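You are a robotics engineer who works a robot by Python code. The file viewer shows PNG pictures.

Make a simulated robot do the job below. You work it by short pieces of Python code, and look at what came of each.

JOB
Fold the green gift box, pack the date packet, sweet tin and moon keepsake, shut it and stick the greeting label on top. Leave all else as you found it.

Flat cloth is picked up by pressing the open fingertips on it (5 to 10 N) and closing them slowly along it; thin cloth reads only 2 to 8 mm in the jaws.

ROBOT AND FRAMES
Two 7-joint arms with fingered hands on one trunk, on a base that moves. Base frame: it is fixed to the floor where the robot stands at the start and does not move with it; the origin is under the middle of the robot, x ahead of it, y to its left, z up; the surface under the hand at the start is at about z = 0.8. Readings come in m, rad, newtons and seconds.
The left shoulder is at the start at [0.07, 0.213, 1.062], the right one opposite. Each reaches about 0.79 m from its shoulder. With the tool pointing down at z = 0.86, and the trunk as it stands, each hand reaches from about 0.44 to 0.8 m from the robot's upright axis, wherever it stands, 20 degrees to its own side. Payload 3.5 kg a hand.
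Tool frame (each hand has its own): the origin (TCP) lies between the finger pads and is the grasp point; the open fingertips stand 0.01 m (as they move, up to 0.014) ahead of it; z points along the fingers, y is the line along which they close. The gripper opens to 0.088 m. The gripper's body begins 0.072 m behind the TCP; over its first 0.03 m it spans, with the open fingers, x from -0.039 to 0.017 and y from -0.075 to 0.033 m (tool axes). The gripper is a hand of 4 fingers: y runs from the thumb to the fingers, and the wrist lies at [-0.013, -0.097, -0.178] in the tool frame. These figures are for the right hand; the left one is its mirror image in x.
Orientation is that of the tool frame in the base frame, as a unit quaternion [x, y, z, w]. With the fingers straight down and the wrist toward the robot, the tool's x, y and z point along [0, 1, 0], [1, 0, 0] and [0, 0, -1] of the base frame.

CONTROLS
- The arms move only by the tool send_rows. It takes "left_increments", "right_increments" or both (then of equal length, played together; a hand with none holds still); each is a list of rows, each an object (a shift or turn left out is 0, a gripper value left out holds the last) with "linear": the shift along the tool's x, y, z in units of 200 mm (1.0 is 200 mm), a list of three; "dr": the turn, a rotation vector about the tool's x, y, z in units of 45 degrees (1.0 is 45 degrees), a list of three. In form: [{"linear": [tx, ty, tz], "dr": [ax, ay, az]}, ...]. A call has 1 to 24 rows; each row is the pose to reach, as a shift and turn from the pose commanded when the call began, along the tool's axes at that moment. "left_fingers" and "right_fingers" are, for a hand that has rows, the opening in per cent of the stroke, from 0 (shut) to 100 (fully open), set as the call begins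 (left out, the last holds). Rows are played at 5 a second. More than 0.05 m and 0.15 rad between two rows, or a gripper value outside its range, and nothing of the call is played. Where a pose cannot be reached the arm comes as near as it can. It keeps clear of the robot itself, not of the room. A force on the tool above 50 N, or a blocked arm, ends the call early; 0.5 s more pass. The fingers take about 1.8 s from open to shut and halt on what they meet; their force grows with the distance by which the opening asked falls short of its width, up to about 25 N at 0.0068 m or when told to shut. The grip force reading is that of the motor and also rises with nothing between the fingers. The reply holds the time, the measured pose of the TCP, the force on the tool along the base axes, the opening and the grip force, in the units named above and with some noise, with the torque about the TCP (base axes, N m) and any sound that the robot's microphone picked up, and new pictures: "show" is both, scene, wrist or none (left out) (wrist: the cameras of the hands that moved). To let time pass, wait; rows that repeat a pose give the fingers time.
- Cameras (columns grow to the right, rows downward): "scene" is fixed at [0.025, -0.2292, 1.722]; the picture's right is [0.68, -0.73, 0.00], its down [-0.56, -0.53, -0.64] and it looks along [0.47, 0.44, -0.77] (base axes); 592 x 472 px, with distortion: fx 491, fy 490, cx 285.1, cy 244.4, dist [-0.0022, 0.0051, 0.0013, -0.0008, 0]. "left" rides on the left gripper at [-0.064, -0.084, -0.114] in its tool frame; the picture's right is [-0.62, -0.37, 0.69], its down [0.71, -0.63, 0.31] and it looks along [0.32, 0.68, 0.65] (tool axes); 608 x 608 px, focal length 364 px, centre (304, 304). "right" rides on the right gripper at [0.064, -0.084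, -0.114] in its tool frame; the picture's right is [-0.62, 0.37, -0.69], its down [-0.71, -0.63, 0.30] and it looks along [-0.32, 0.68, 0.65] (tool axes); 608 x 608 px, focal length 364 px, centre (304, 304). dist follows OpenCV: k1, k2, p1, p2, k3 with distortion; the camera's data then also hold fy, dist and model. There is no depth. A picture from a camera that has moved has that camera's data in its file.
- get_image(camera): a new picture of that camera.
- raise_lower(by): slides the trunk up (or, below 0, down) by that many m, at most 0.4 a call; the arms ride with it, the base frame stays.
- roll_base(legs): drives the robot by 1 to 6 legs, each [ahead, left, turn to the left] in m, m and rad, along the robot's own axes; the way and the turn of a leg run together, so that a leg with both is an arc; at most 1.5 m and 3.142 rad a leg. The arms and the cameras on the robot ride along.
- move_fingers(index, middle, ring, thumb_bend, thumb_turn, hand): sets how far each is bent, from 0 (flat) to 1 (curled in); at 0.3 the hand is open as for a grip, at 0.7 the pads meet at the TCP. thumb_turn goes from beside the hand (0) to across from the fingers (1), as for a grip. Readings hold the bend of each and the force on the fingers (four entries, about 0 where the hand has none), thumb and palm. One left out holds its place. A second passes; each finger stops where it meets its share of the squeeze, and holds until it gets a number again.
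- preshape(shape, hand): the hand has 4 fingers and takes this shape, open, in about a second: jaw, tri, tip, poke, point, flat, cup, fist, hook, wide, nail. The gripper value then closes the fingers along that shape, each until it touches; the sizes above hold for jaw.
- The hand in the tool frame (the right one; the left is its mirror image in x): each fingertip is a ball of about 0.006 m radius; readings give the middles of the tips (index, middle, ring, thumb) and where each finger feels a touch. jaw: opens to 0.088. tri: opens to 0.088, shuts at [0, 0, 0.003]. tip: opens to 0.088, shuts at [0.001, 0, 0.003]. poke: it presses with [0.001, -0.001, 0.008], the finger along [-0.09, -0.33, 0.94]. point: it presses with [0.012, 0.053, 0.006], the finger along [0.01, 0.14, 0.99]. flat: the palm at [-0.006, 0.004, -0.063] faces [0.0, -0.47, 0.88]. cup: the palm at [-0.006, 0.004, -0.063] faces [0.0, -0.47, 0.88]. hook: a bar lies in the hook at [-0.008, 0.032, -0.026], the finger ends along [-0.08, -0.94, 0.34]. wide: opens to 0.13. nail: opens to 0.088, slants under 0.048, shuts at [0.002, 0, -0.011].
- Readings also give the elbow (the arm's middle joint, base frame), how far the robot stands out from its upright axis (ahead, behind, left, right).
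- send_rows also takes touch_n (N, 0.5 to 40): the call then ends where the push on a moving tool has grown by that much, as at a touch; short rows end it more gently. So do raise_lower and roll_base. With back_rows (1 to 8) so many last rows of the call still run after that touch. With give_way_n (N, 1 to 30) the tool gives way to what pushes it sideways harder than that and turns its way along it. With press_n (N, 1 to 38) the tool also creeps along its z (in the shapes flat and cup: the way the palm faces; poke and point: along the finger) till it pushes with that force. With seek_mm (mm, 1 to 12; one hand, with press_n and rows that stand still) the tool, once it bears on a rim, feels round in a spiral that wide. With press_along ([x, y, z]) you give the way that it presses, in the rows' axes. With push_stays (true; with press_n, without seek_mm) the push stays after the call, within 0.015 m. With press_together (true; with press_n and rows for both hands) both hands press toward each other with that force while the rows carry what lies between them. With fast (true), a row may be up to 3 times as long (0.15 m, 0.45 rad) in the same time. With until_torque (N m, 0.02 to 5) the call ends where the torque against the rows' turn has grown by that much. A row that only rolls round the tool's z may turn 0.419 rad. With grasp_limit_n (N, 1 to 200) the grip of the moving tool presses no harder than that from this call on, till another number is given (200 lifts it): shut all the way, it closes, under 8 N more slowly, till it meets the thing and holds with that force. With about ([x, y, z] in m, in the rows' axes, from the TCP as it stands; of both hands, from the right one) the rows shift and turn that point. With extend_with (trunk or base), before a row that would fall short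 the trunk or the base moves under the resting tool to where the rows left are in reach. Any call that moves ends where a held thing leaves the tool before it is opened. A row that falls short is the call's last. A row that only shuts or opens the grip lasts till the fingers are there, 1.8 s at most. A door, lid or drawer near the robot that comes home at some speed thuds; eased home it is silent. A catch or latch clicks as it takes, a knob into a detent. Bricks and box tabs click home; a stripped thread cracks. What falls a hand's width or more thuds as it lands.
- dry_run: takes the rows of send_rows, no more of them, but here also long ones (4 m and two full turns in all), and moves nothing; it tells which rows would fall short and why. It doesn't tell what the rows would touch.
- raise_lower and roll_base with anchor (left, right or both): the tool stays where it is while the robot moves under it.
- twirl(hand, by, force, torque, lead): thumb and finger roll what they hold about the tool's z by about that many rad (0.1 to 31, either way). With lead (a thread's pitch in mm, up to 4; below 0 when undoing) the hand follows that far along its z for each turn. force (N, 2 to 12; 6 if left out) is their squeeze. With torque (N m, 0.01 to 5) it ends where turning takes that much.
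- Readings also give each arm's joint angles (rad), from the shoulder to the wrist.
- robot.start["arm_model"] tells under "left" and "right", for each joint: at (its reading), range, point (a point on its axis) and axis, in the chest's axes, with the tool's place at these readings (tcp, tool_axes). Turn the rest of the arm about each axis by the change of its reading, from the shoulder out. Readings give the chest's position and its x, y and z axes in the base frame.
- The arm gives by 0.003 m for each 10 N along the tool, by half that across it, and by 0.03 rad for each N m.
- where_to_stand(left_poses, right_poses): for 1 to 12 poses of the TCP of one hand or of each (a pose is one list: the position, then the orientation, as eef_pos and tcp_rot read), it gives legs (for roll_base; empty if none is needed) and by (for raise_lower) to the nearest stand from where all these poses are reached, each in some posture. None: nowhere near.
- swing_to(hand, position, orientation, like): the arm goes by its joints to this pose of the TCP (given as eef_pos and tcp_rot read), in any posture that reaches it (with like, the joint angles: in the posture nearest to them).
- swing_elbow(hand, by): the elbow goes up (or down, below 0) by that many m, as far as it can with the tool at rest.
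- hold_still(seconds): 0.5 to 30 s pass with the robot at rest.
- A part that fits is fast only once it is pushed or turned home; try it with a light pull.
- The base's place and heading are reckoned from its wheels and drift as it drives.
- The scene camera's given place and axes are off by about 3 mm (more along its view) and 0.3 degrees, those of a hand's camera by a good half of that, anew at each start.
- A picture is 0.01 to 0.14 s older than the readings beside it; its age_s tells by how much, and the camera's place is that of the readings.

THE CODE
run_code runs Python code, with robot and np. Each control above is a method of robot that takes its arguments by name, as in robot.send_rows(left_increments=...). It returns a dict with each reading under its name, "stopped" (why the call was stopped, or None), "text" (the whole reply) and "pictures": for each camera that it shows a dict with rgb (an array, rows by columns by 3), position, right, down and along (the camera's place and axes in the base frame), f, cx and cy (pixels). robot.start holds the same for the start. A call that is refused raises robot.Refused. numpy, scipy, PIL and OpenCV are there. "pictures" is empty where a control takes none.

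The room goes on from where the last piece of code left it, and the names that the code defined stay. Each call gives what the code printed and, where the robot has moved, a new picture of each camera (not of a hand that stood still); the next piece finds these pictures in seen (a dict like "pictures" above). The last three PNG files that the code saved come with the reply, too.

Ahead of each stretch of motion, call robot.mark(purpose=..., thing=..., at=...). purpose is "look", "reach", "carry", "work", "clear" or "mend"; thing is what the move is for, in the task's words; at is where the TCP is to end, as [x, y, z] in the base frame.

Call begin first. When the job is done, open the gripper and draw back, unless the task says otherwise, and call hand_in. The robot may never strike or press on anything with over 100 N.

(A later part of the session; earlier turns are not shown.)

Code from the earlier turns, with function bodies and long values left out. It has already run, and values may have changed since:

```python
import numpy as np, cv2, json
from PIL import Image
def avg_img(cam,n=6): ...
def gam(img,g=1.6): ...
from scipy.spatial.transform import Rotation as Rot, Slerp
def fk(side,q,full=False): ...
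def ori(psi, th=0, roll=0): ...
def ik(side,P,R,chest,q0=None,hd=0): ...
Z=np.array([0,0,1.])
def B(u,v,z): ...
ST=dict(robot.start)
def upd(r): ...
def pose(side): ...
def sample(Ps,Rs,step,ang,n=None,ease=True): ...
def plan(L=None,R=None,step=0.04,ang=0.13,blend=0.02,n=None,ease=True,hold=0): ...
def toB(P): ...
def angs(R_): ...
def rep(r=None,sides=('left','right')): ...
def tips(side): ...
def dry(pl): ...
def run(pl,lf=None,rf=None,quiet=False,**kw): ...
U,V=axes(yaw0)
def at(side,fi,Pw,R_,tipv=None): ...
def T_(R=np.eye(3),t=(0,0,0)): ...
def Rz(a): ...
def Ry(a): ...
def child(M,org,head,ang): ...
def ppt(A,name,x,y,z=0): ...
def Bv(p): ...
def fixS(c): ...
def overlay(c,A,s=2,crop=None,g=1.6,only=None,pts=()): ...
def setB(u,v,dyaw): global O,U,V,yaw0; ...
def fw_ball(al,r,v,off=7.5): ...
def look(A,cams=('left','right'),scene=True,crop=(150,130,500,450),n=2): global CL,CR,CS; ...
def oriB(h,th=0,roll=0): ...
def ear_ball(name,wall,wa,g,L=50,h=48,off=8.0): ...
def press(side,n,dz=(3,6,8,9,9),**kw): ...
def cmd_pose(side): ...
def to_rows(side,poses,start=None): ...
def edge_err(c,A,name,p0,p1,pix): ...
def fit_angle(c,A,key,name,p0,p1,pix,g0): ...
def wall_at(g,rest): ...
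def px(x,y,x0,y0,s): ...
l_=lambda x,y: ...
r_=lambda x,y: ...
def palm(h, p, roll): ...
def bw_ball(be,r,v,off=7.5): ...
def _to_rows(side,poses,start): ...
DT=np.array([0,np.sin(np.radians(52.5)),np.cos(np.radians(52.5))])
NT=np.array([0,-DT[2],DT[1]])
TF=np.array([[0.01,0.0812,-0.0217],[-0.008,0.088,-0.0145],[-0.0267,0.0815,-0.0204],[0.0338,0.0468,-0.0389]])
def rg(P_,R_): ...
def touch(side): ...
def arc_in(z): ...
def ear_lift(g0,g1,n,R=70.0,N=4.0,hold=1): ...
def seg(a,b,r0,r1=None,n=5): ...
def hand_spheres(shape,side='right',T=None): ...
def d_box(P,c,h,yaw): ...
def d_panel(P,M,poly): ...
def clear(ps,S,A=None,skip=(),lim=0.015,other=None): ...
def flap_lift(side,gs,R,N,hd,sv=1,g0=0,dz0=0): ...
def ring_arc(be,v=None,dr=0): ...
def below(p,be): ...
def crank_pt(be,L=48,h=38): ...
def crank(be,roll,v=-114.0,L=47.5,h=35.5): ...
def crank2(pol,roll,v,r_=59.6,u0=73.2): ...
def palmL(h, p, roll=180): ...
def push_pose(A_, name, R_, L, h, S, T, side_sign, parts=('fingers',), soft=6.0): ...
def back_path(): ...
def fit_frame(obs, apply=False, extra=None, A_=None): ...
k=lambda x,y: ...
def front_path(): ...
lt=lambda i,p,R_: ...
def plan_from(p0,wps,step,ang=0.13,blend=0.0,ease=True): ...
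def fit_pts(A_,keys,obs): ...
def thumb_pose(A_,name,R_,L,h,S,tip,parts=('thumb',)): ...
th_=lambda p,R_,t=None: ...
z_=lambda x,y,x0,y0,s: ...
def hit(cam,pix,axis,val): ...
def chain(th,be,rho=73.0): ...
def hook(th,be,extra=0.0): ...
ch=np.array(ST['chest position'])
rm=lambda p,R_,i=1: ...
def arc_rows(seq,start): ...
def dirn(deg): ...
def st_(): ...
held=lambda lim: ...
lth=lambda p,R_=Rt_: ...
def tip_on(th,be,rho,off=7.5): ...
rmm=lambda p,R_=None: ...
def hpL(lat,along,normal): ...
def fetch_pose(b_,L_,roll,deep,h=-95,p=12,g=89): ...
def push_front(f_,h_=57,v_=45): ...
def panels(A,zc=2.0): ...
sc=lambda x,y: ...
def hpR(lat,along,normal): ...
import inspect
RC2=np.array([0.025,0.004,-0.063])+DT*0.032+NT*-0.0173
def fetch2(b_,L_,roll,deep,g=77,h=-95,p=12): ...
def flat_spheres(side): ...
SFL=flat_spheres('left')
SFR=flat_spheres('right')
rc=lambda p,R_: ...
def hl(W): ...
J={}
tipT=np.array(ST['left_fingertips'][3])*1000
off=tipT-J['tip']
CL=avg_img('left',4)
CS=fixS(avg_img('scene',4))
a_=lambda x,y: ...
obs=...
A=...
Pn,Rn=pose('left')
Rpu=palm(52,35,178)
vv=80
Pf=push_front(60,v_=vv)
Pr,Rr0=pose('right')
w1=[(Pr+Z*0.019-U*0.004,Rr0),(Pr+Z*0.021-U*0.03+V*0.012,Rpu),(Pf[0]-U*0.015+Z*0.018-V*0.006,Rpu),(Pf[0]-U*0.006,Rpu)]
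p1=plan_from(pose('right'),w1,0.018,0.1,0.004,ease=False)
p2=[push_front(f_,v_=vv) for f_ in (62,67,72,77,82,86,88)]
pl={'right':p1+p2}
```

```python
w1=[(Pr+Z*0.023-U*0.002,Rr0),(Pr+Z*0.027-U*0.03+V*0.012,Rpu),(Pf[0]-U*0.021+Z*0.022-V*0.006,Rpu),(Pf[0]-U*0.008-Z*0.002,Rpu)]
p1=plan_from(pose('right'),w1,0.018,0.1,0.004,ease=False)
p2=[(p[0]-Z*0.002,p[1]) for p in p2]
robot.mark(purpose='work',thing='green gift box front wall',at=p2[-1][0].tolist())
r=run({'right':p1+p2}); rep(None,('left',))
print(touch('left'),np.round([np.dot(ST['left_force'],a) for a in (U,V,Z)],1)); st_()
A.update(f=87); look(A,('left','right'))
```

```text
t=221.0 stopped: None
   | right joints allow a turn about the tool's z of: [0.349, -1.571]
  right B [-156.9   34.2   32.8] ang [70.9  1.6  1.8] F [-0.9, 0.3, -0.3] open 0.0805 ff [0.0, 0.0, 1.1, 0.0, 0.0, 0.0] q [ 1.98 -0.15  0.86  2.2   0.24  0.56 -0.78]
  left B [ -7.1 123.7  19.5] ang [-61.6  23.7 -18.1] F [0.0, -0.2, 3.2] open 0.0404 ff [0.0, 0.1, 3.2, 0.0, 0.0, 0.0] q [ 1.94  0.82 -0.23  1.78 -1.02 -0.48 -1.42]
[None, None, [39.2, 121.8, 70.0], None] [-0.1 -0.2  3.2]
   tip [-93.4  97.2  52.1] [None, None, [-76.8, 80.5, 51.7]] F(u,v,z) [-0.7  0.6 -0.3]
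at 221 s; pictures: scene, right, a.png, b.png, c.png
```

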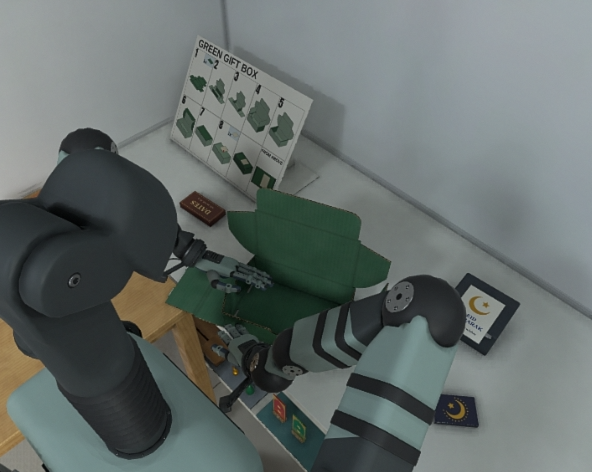

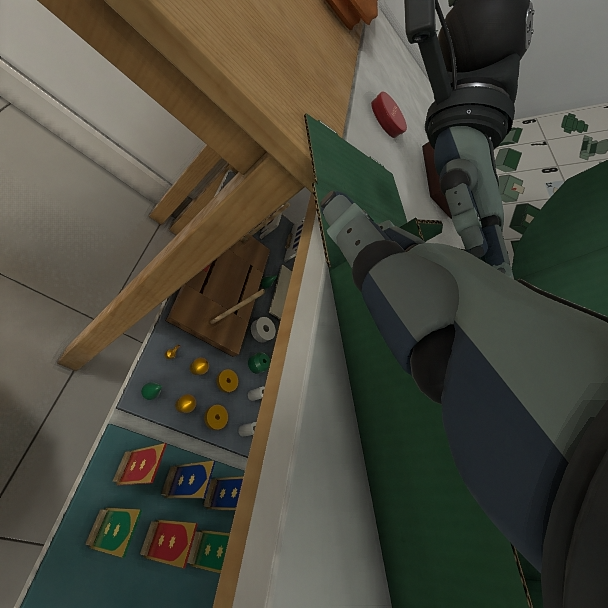

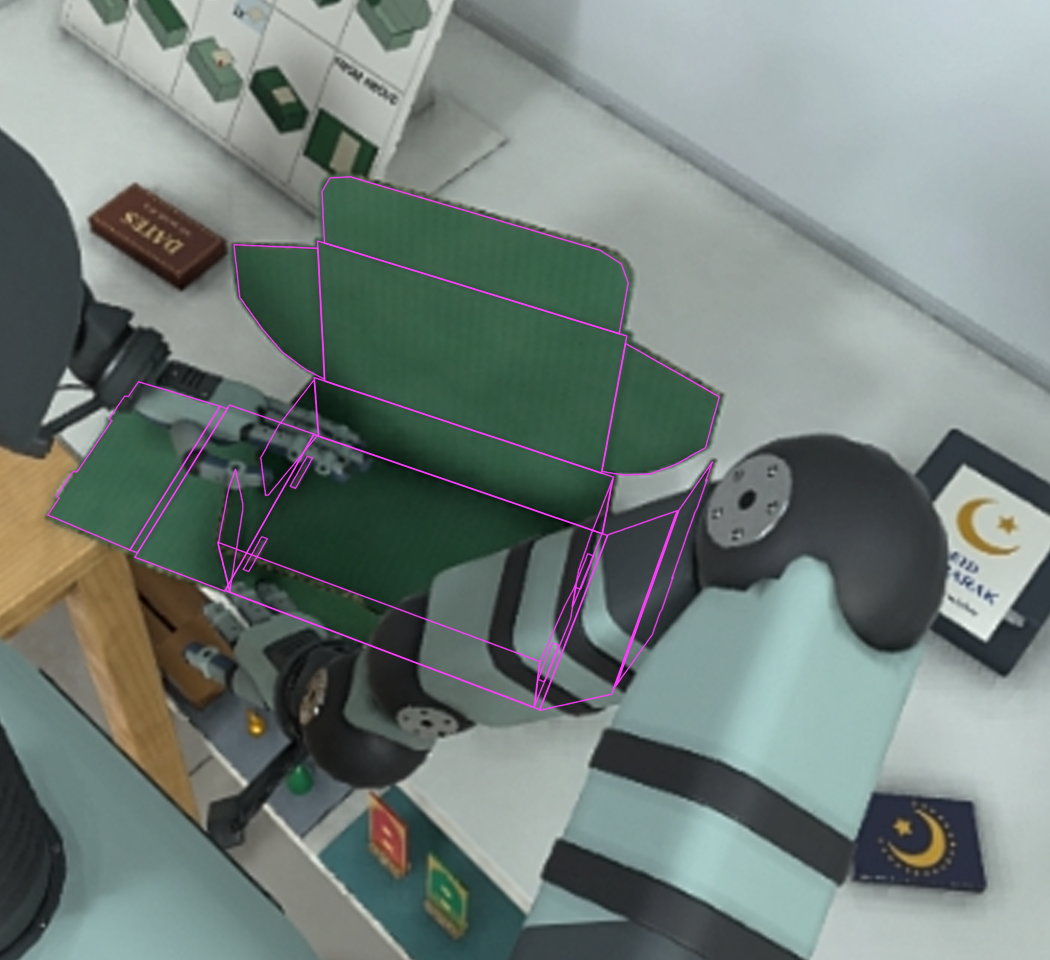

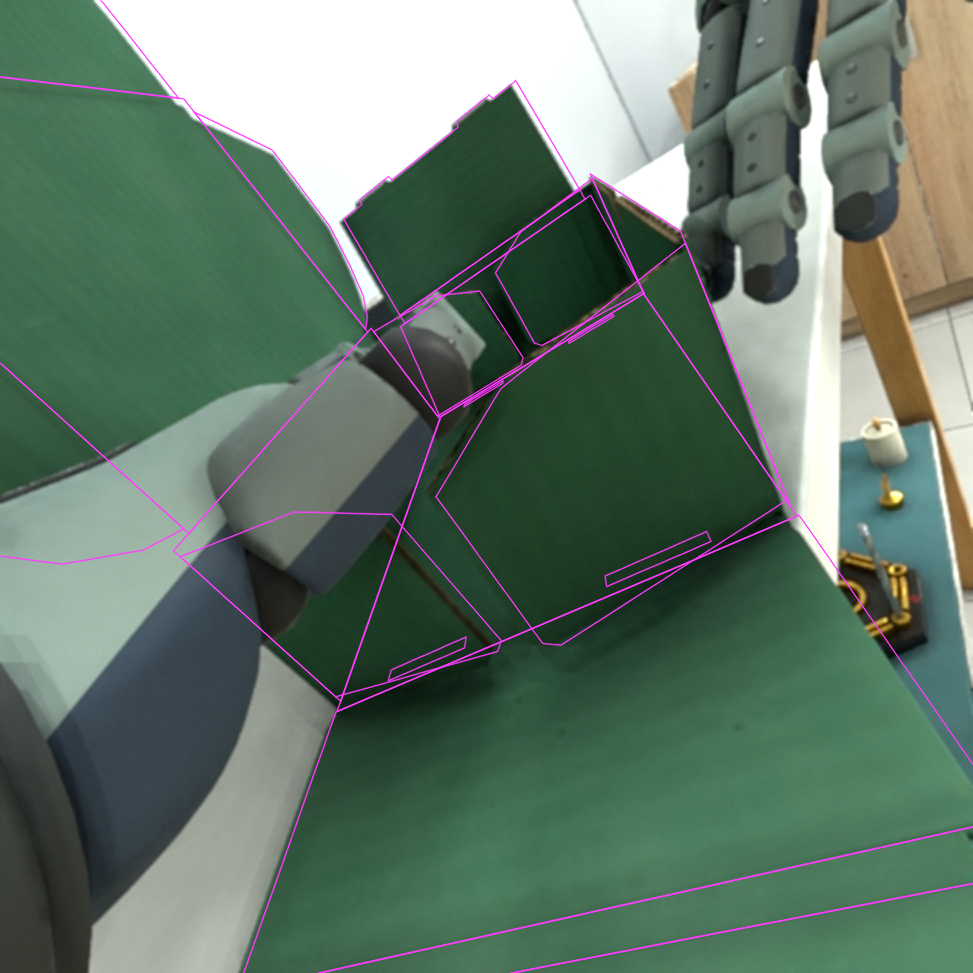

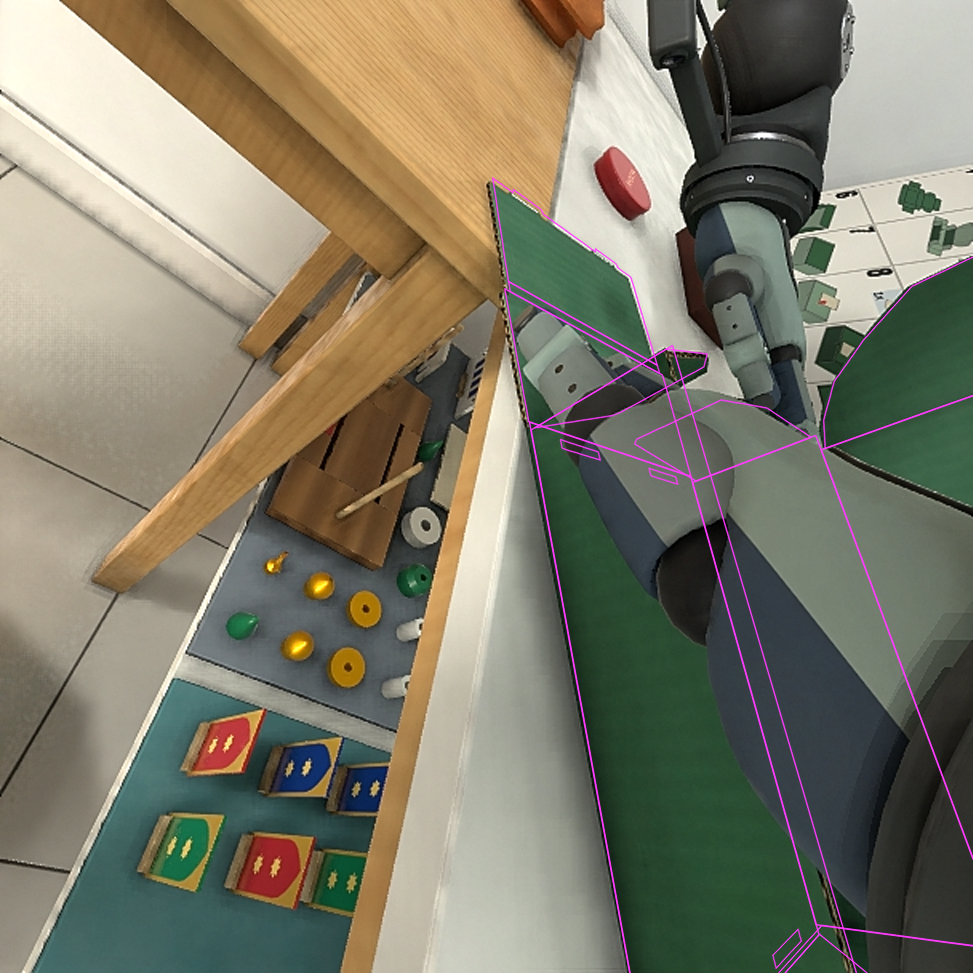

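```python
Pc,Rc=cmd_pose('left'); piv=Pc+Rc@RC2
def rolled(a,dz=0,dv=0):
    Rm=Rot.from_rotvec(-V*np.radians(a)).as_matrix(); R_=Rm@Rc; return (piv+Z*dz/1000+V*dv/1000-R_@RC2,R_)
P=rolled(9); print(np.round(toB(P[0]+P[1]@tipT/1000),1),clear([P],SFL,{**A,'f':88},lim=0.01))
assert toB(P[0]+P[1]@tipT/1000)[2]<80
robot.mark(purpose='work',thing='green gift box front ear',at=P[0].tolist())
r=run({'left':[rolled(a) for a in (3,6,8,9.5,9.5)]})
print(touch('left'),np.round([np.dot(ST['left_force'],a) for a in (U,V,Z)],1),ST['left_fingertips']); st_()
look(A,('left',))
```

```text
[-18.8 106.8  73.5] {'body/ebl': (6, 0), 'fingers/ebl': (0, 0), 'thumb/efl': (-3, 0)}
t=222.5 stopped: None
   | left joints allow a turn about the tool's z of: [2.269, -1.571]
  left B [  3.7 121.3  14.7] ang [-61.8  26.1  -8.7] F [0.9, 0.4, 7.9] open 0.0384 ff [0.0, 0.1, 3.0, 0.1, 4.8, 0.1] q [ 1.93  0.82 -0.23  1.79 -1.05 -0.39 -1.58]
[None, None, [40.0, 120.2, 71.2], [-29.0, 123.5, 70.5]] [1.  0.1 7.9] [[-0.0093, 0.0798, -0.0205], [0.0088, 0.0879, -0.0152], [0.0269, 0.0821, -0.0194], [-0.0361, 0.039, -0.0437]]
   tip [-93.1  97.3  52. ] [None, None, [-76.6, 80.5, 51.7]] F(u,v,z) [-0.4 -0.3 -0.4]
at 222 s; pictures: scene, left, a.png, b.png
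```

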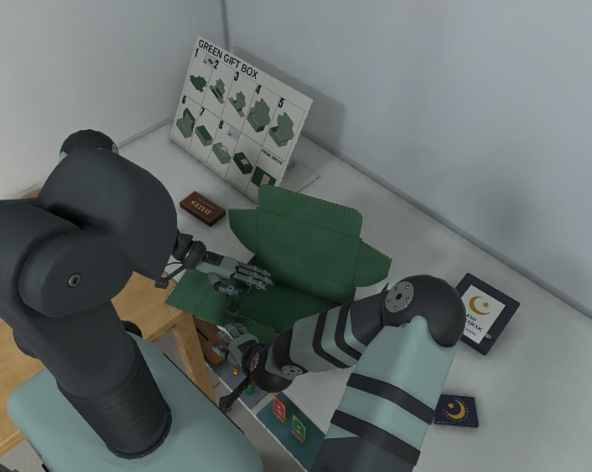

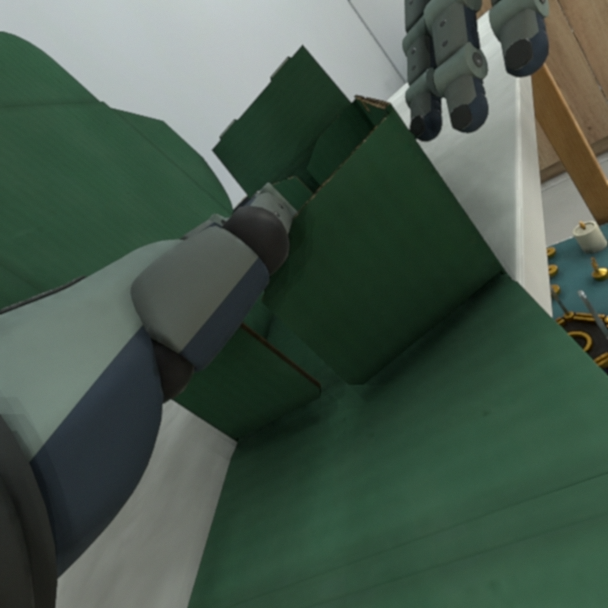

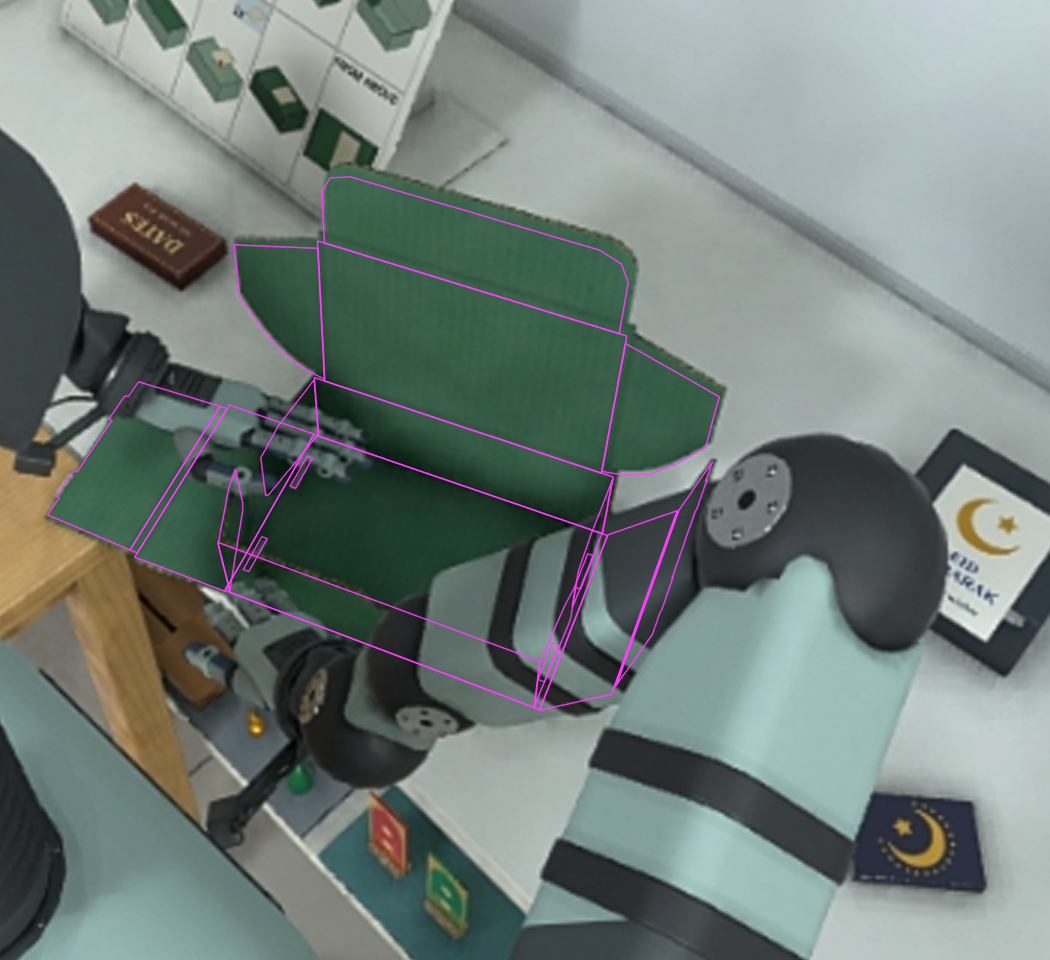

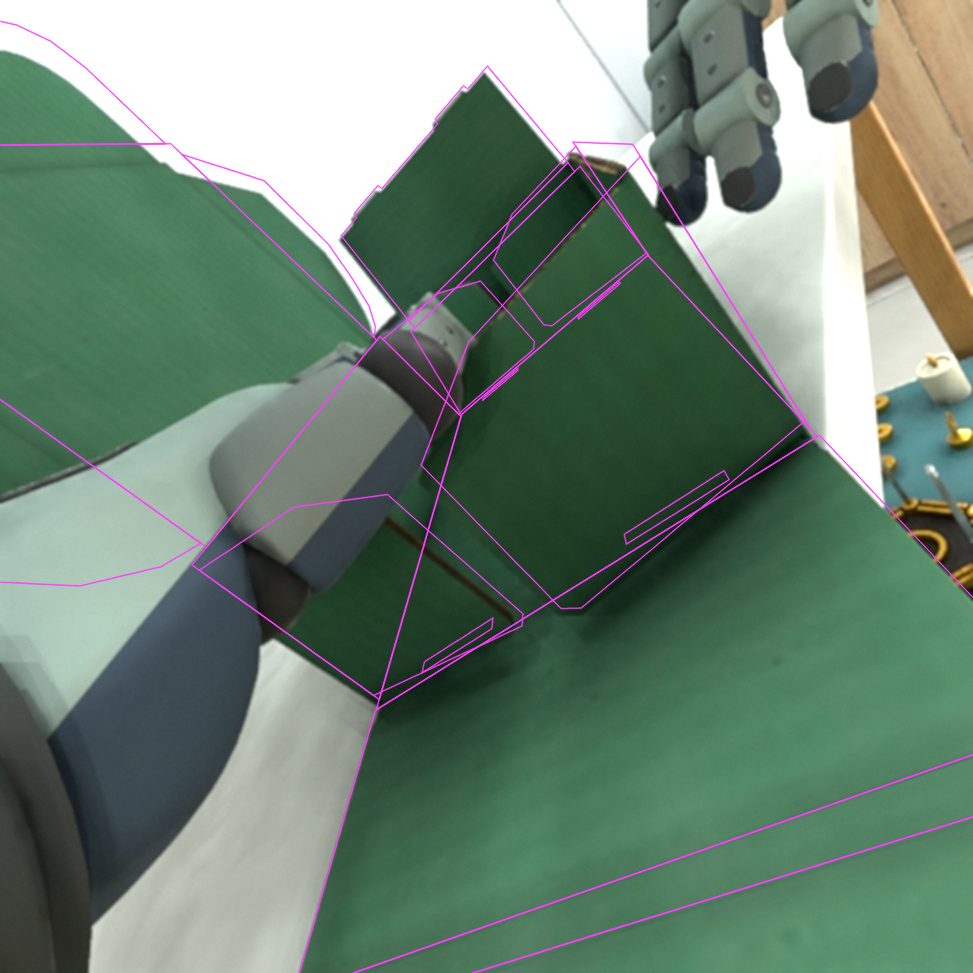

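```python
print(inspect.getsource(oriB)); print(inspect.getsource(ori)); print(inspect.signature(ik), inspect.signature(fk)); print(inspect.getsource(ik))
print([ (j['range']) for j in robot.start['arm_model']['right']['joints']] if 'joints' in robot.start['arm_model']['right'] else robot.start['arm_model']['right'])
A.update(f=90,b=88,efl=78,ebl=82,lid=-1)
def jaw_tips(o): return np.array([[5,6+0.43*o,3],[-9,6+0.44*o,3],[-23,6+0.44*o,0],[0,-7-0.43*o,2.]])
def roll_pose(th,be,rho,t,o=70,u=-4,h=90,off=7.3):
    c=tip_on(th,be,rho,off); R_=oriB(h,t,0); T=jaw_tips(o)[1]/1000
    return (B(u+9,-118.5+c[0],c[1])-R_@T,R_)
SJ=hand_spheres('jaw','right',jaw_tips(70))
seqR=[(53,26,46,36),(65,30,46,32),(78,36,46,28),(90,44,46,22),(92,60,46,17),(92,80,45,12),(92,100,44,8),(92,120,44,4),(92,135,44,2)]
for s in seqR:
    P=roll_pose(*s); A_={**A,'sr':s[0],'tr':s[1]/2,'ir':s[1]/2}
    print(s,np.round(toB(P[0]),1),'thumb',np.round(toB(P[0]+P[1]@jaw_tips(70)[3]/1000),1),clear([P],SJ,A_,other=(SFL,pose('left'))))
```

```text
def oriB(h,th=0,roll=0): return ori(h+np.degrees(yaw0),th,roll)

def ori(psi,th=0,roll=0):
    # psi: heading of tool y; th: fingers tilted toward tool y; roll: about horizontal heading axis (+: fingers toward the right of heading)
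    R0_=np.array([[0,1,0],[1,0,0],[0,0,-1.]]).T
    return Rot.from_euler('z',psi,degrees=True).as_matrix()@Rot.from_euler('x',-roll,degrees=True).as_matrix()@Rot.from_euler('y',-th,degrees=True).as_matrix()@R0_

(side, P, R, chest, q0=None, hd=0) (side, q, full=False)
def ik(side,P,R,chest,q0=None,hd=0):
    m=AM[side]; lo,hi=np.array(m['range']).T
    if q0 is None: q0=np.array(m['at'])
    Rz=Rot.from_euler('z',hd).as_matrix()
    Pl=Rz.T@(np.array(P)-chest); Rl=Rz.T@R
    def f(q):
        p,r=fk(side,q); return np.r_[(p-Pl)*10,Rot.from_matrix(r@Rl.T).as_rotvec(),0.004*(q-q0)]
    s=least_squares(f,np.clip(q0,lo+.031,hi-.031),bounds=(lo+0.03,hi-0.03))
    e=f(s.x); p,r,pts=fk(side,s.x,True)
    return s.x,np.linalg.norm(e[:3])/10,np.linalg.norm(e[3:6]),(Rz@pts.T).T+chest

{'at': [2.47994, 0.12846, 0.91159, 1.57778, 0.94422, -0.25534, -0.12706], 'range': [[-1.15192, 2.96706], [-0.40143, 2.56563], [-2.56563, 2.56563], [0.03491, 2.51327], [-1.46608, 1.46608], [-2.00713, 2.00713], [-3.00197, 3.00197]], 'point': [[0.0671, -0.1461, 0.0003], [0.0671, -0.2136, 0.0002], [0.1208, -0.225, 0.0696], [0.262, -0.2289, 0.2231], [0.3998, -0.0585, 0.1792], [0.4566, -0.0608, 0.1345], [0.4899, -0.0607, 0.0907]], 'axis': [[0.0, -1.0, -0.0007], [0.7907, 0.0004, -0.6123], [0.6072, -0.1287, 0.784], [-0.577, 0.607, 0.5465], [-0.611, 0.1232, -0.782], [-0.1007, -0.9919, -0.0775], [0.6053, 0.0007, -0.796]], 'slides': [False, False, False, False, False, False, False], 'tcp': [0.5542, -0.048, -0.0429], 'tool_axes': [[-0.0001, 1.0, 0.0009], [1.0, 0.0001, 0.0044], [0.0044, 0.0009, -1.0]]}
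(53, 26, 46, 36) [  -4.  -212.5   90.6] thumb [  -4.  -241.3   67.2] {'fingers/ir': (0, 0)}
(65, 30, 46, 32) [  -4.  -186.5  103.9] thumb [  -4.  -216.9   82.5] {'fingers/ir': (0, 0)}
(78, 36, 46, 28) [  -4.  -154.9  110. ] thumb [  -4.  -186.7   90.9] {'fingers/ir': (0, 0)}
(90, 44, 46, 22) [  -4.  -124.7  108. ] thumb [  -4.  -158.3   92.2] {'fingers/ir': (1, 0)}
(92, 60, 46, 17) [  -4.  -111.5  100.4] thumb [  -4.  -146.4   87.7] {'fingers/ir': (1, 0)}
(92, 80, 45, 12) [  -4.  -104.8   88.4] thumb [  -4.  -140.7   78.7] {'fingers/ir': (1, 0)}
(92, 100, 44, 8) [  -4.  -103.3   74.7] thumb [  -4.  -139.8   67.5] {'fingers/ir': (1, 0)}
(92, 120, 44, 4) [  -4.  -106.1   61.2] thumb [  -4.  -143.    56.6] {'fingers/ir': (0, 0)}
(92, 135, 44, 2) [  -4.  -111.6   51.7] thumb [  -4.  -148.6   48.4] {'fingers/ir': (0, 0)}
at 222 s; pictures: none, as the robot has not moved
```

```python
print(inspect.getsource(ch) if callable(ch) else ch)
chest=np.array(ST['chest position'])
def arm_check(side,ps,A_,q=None):
    q=np.array(ST[side+'_joint angles']) if q is None else q
    PN=panels(A_,1.0)
    for p in ps:
        q,e1,e2,pts=ik(side,p[0],p[1],np.array(ST['chest position']),q)
        links=np.vstack([pts[i]+np.linspace(0,1,6)[:,None]*(pts[i+1]-pts[i]) for i in range(2,6)])
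        d={n:(d_panel(links,M,poly)).min() for n,(M,poly) in PN.items() if n in ('lid','tuck','dr','dl')}
        n=min(d,key=d.get)
        print(np.round(toB(p[0])),'q',np.round(q,2),'err %.4f %.3f'%(e1,e2),'elbow',np.round(toB(pts[3])),'wrist',np.round(toB(pts[5])),n,int(d[n]*1000))
    return q
Pr,Rr0=pose('right')
P0=roll_pose(53,26,46,36,off=17)
w=[(Pr-U*0.03+Z*0.01,Rr0),(B(-175,-110,70),oriB(80,15,0)),(B(-120,-235,105),oriB(88,33,0)),(P0[0]-V*0.015-U*0.02,P0[1]),P0]
p1=plan_from(pose('right'),w,0.045,0.13,0.02)
q=arm_check('right',p1,A); print(clear(p1,SJ,A),clear(p1,SFR,A))
q=arm_check('right',[roll_pose(*s) for s in seqR],A,q)
print(dry({'right':(p1+[roll_pose(*s) for s in seqR])[:24]})[:700])
```

```text
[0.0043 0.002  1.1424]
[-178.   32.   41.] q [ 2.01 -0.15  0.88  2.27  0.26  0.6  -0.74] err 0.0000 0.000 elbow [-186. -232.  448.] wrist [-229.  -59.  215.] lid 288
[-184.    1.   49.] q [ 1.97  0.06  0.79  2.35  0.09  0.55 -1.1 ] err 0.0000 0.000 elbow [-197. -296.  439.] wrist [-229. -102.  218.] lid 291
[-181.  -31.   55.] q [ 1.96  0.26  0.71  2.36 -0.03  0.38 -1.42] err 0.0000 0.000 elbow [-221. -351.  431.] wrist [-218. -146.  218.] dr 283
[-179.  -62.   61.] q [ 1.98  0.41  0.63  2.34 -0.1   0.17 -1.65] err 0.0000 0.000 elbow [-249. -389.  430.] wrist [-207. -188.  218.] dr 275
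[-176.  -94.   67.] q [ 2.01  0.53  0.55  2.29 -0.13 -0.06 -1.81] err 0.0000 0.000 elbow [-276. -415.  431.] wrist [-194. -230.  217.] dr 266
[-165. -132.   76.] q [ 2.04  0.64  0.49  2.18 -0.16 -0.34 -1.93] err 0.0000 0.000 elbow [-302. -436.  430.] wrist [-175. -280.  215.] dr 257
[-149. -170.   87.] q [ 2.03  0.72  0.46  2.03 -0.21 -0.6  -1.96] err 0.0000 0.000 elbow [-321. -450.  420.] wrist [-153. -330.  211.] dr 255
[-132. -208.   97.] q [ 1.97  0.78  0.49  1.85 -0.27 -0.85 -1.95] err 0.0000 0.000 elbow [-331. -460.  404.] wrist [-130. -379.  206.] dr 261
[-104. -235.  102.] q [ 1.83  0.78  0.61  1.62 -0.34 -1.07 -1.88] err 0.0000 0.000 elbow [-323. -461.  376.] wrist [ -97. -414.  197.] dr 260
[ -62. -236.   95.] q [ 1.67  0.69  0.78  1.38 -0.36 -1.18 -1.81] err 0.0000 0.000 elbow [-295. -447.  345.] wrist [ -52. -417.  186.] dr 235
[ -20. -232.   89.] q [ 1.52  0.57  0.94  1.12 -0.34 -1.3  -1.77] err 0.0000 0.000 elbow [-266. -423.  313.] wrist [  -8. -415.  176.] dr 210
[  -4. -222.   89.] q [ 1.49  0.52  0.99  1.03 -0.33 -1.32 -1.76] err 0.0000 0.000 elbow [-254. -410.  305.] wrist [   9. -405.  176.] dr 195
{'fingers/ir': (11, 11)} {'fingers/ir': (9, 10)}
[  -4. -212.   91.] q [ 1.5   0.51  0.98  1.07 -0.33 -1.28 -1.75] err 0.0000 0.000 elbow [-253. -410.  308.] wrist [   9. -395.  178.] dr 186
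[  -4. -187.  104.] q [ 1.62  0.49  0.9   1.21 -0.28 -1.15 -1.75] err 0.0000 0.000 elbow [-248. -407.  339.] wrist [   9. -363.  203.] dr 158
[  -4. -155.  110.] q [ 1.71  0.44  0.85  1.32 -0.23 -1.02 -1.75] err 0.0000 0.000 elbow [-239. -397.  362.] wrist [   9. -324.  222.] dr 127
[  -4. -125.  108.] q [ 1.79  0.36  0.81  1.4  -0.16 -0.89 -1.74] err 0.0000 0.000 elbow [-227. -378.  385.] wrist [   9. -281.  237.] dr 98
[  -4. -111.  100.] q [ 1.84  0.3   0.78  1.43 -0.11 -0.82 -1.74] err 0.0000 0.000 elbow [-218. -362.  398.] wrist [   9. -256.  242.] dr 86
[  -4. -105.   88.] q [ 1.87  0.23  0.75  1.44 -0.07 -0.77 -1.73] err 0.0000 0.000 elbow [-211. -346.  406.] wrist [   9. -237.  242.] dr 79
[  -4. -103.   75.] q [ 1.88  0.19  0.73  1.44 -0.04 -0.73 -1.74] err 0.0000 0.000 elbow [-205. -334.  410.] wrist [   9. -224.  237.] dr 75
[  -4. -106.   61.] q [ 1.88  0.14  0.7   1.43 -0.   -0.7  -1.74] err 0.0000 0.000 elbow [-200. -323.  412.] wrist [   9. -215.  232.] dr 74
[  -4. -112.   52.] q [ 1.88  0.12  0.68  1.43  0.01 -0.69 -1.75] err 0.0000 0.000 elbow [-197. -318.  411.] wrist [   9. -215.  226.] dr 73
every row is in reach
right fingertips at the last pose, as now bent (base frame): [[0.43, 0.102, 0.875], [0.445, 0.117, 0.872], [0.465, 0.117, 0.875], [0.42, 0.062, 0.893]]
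at 222 s; pictures: scene
```

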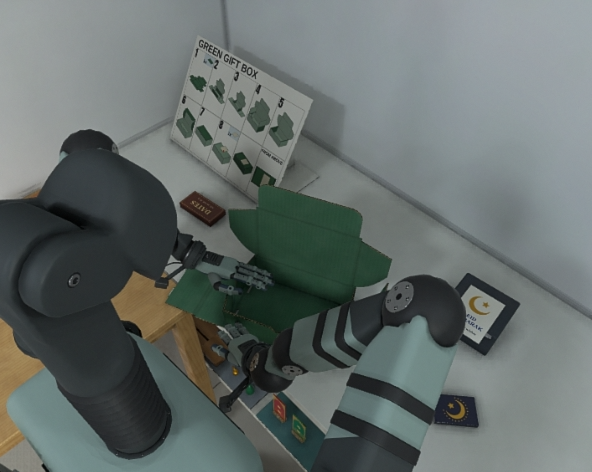

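```python
robot.mark(purpose='reach',thing='green gift box right side wall',at=P0[0].tolist())
r=upd(robot.preshape(shape='jaw',hand='right'))
print(touch('left'),ST['left_finger forces'])
p1=plan_from(pose('right'),w[1:],0.045,0.13,0.03)
r=run({'right':p1},rf=70); rep(None,('left',)); print(touch('left'),ST['right_fingertips'])
look(A,('left','right'))
```

```text
[None, None, [40.5, 120.6, 72.5], [-28.1, 124.1, 70.3]] [0.0, 0.1, 2.9, 0.0, 5.3, 0.0]
t=226.7 stopped: None
   | right joints allow a turn about the tool's z of: [3.665, -2.269]
  right B [  -3.1 -222.6   88.1] ang [110.4  35.7   0.3] F [0.9, -0.1, 0.7] open 0.0607 ff [0.0, 0.0, 0.0, 0.1, 0.1, 0.1] q [ 1.5   0.5   0.94  1.02 -0.47 -1.31 -1.64]
  left B [  3.  122.4  16.3] ang [-62.1  26.2  -9.1] F [3.2, 3.0, 11.5] open 0.0461 ff [0.1, 0.0, 4.1, 0.0, 7.6, 0.0] q [ 1.94  0.82 -0.24  1.79 -1.05 -0.4  -1.58]
[None, None, [39.2, 122.9, 74.3], [-34.0, 126.8, 68.4]] [[0.0051, 0.0371, 0.0031], [-0.0086, 0.0375, 0.0031], [-0.0238, 0.0373, 0.0005], [-0.0007, -0.0369, 0.0013]]
at 227 s; pictures: scene, right, left, a.png, b.png, c.png
```

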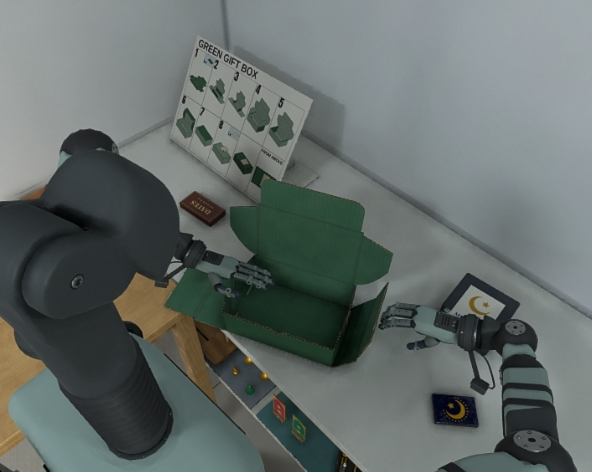

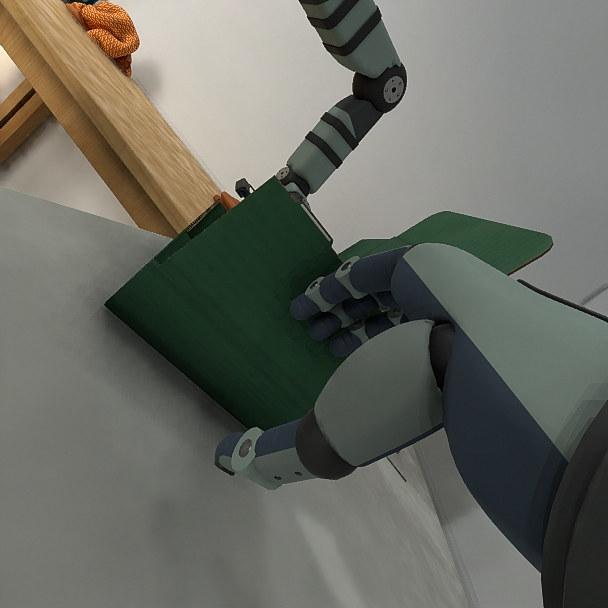

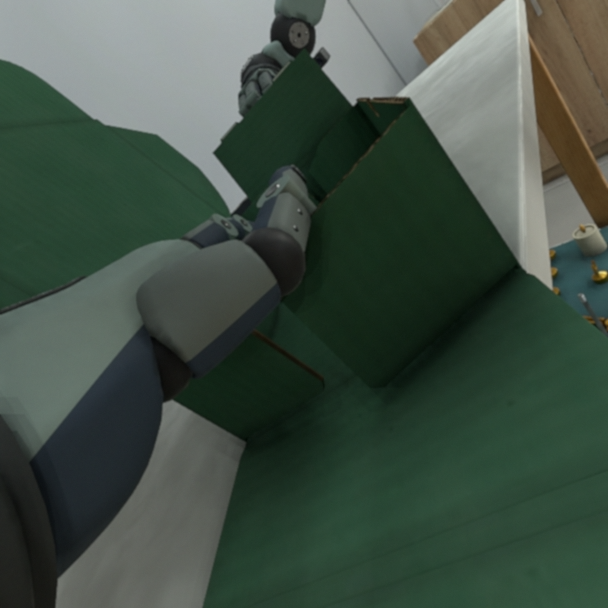

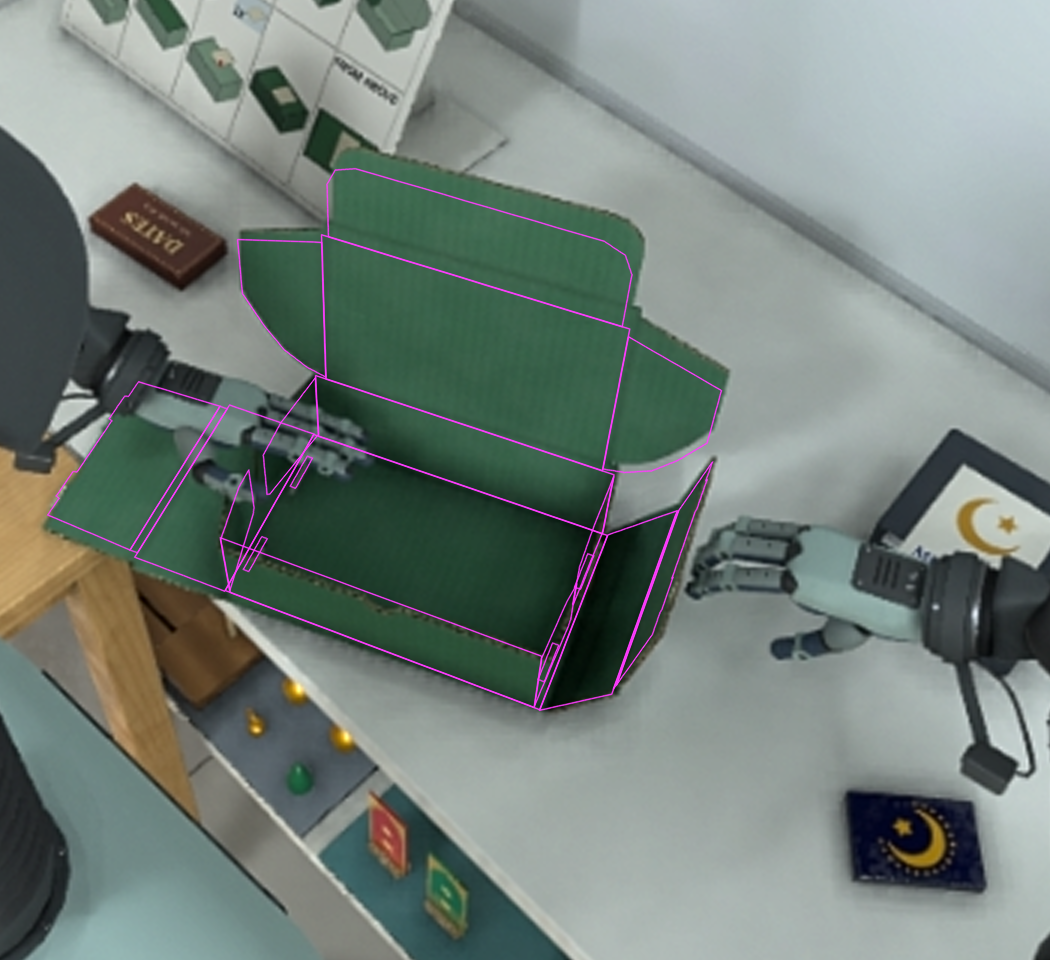

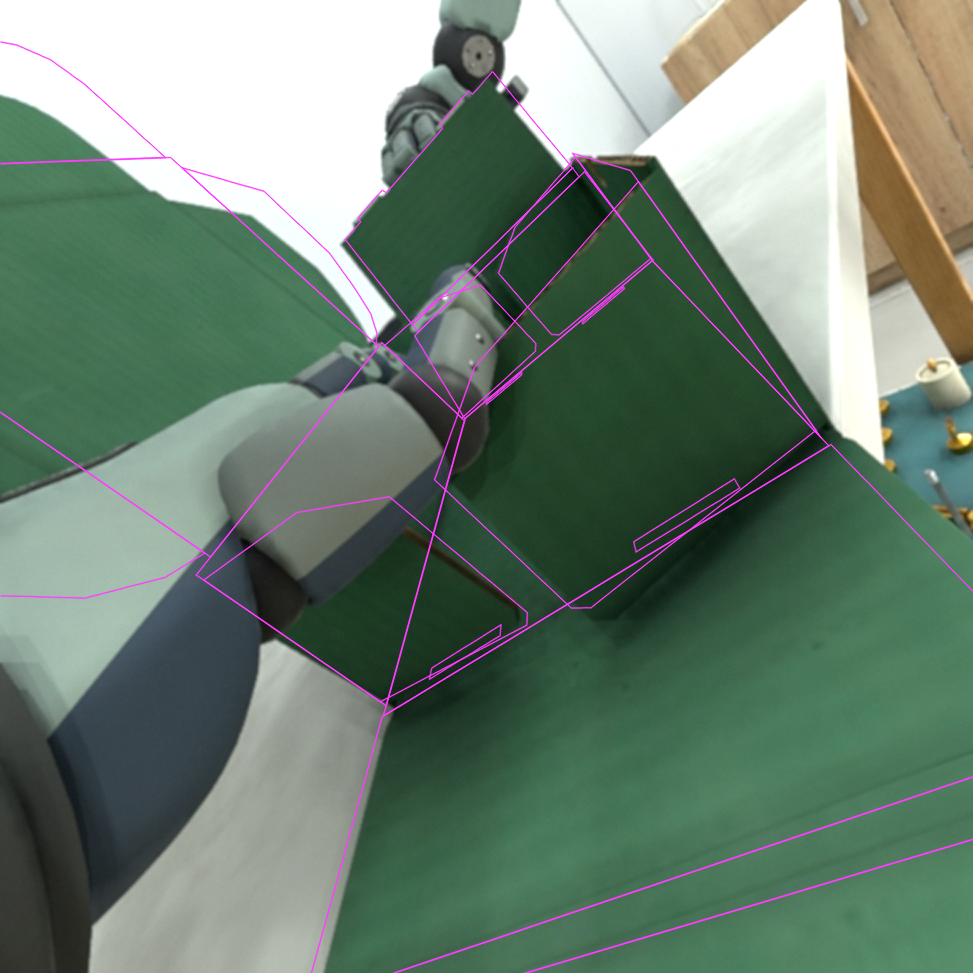

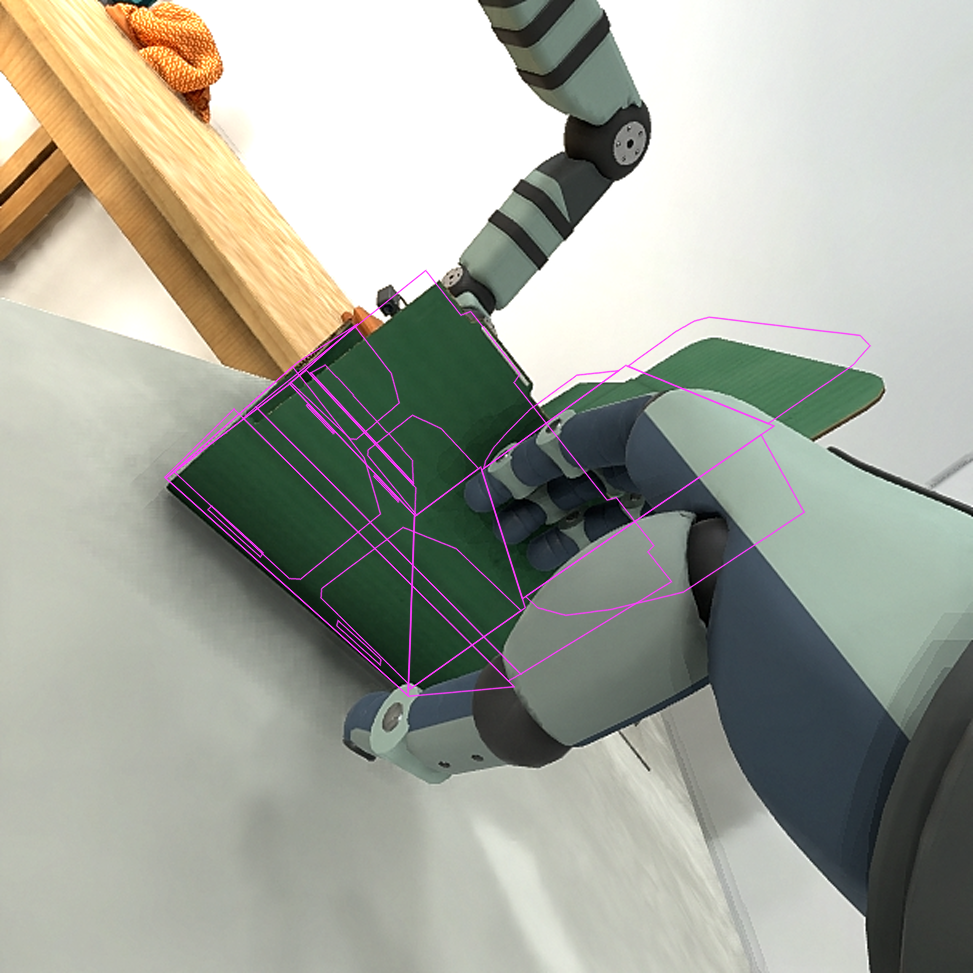

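```python
print(r['text'])
t=np.array(ST['left_fingertips'][3])-np.array([0.009,0.004,-0.063]); print('thumb lat,along,normal',-t[0]*1000,t@DT*1000,t@NT*1000)
CL=avg_img('left',4); CS=fixS(avg_img('scene',4))
Image.fromarray(overlay(CL,A,3,(150,50,580,480),2.0,only=['none'],pts=tips('left'))).save('a.png')
Image.fromarray(cv2.resize(gam(CS['rgb'],1.8),None,fx=3,fy=3,interpolation=cv2.INTER_CUBIC)[390:1200,450:1400]).save('b.png')
```

```text
t: 226.7
left_eef_pos: [0.3926, 0.2522, 0.8163]
left_tcp_rot: [0.937, 0.252, -0.02, 0.241]
left_force: [3.2, 3.0, 11.5]
left_ft_torque: [-0.12, 0.27, -0.08]
left_opening: 0.0461
left_gripper_force: 6.0
left_shape: fingers
left_bend: [0.01, 0.0, 0.0, 0.83, 0.16]
left_finger forces: [0.1, 0.0, 4.1, 0.0, 7.6, 0.0]
left_fingertips: [[-0.0093, 0.0798, -0.0205], [0.0088, 0.0879, -0.0152], [0.0269, 0.0821, -0.0194], [-0.0456, 0.0373, -0.0444]]
left_touch: [-, -, [0.0262, 0.032, -0.0544], [-0.0439, 0.0121, -0.045]]
left_joint angles: [1.936, 0.82, -0.239, 1.794, -1.052, -0.4, -1.578]
left_elbow: [0.2659, 0.4351, 1.1823]
right_eef_pos: [0.5065, -0.0735, 0.8881]
right_tcp_rot: [-0.168, 0.937, 0.301, -0.057]
right_force: [0.9, -0.1, 0.7]
right_ft_torque: [0.0, -0.03, -0.01]
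right_opening: 0.0607
right_gripper_force: 0.0
right_shape: jaw
right_bend: [0.42, 0.42, 0.42, 0.43, 0.99]
right_finger forces: [0.0, 0.0, 0.0, 0.1, 0.1, 0.1]
right_fingertips: [[0.0051, 0.0371, 0.0031], [-0.0086, 0.0375, 0.0031], [-0.0238, 0.0373, 0.0005], [-0.0007, -0.0369, 0.0013]]
right_joint angles: [1.497, 0.503, 0.939, 1.019, -0.471, -1.314, -1.642]
right_elbow: [0.3363, -0.3338, 1.1013]
right joints allow a turn about the tool's z of: [3.665, -2.269]
trunk travel left (down, up): [-0.705, 0.135]
robot x, y, heading: [-0.0011, 0.0012, 0.006]
stands out: [0.63, 0.265, 0.515, 0.409]
chest position: [0.0023, -0.0002, 1.1411]
chest axes: [[1.0, 0.0001, -0.0029], [-0.0001, 1.0, -0.0005], [0.0029, 0.0005, 1.0]]
thumb lat,along,normal 54.6 37.74162881126033 -5.515383456573421
at 227 s; pictures: a.png, b.png
```

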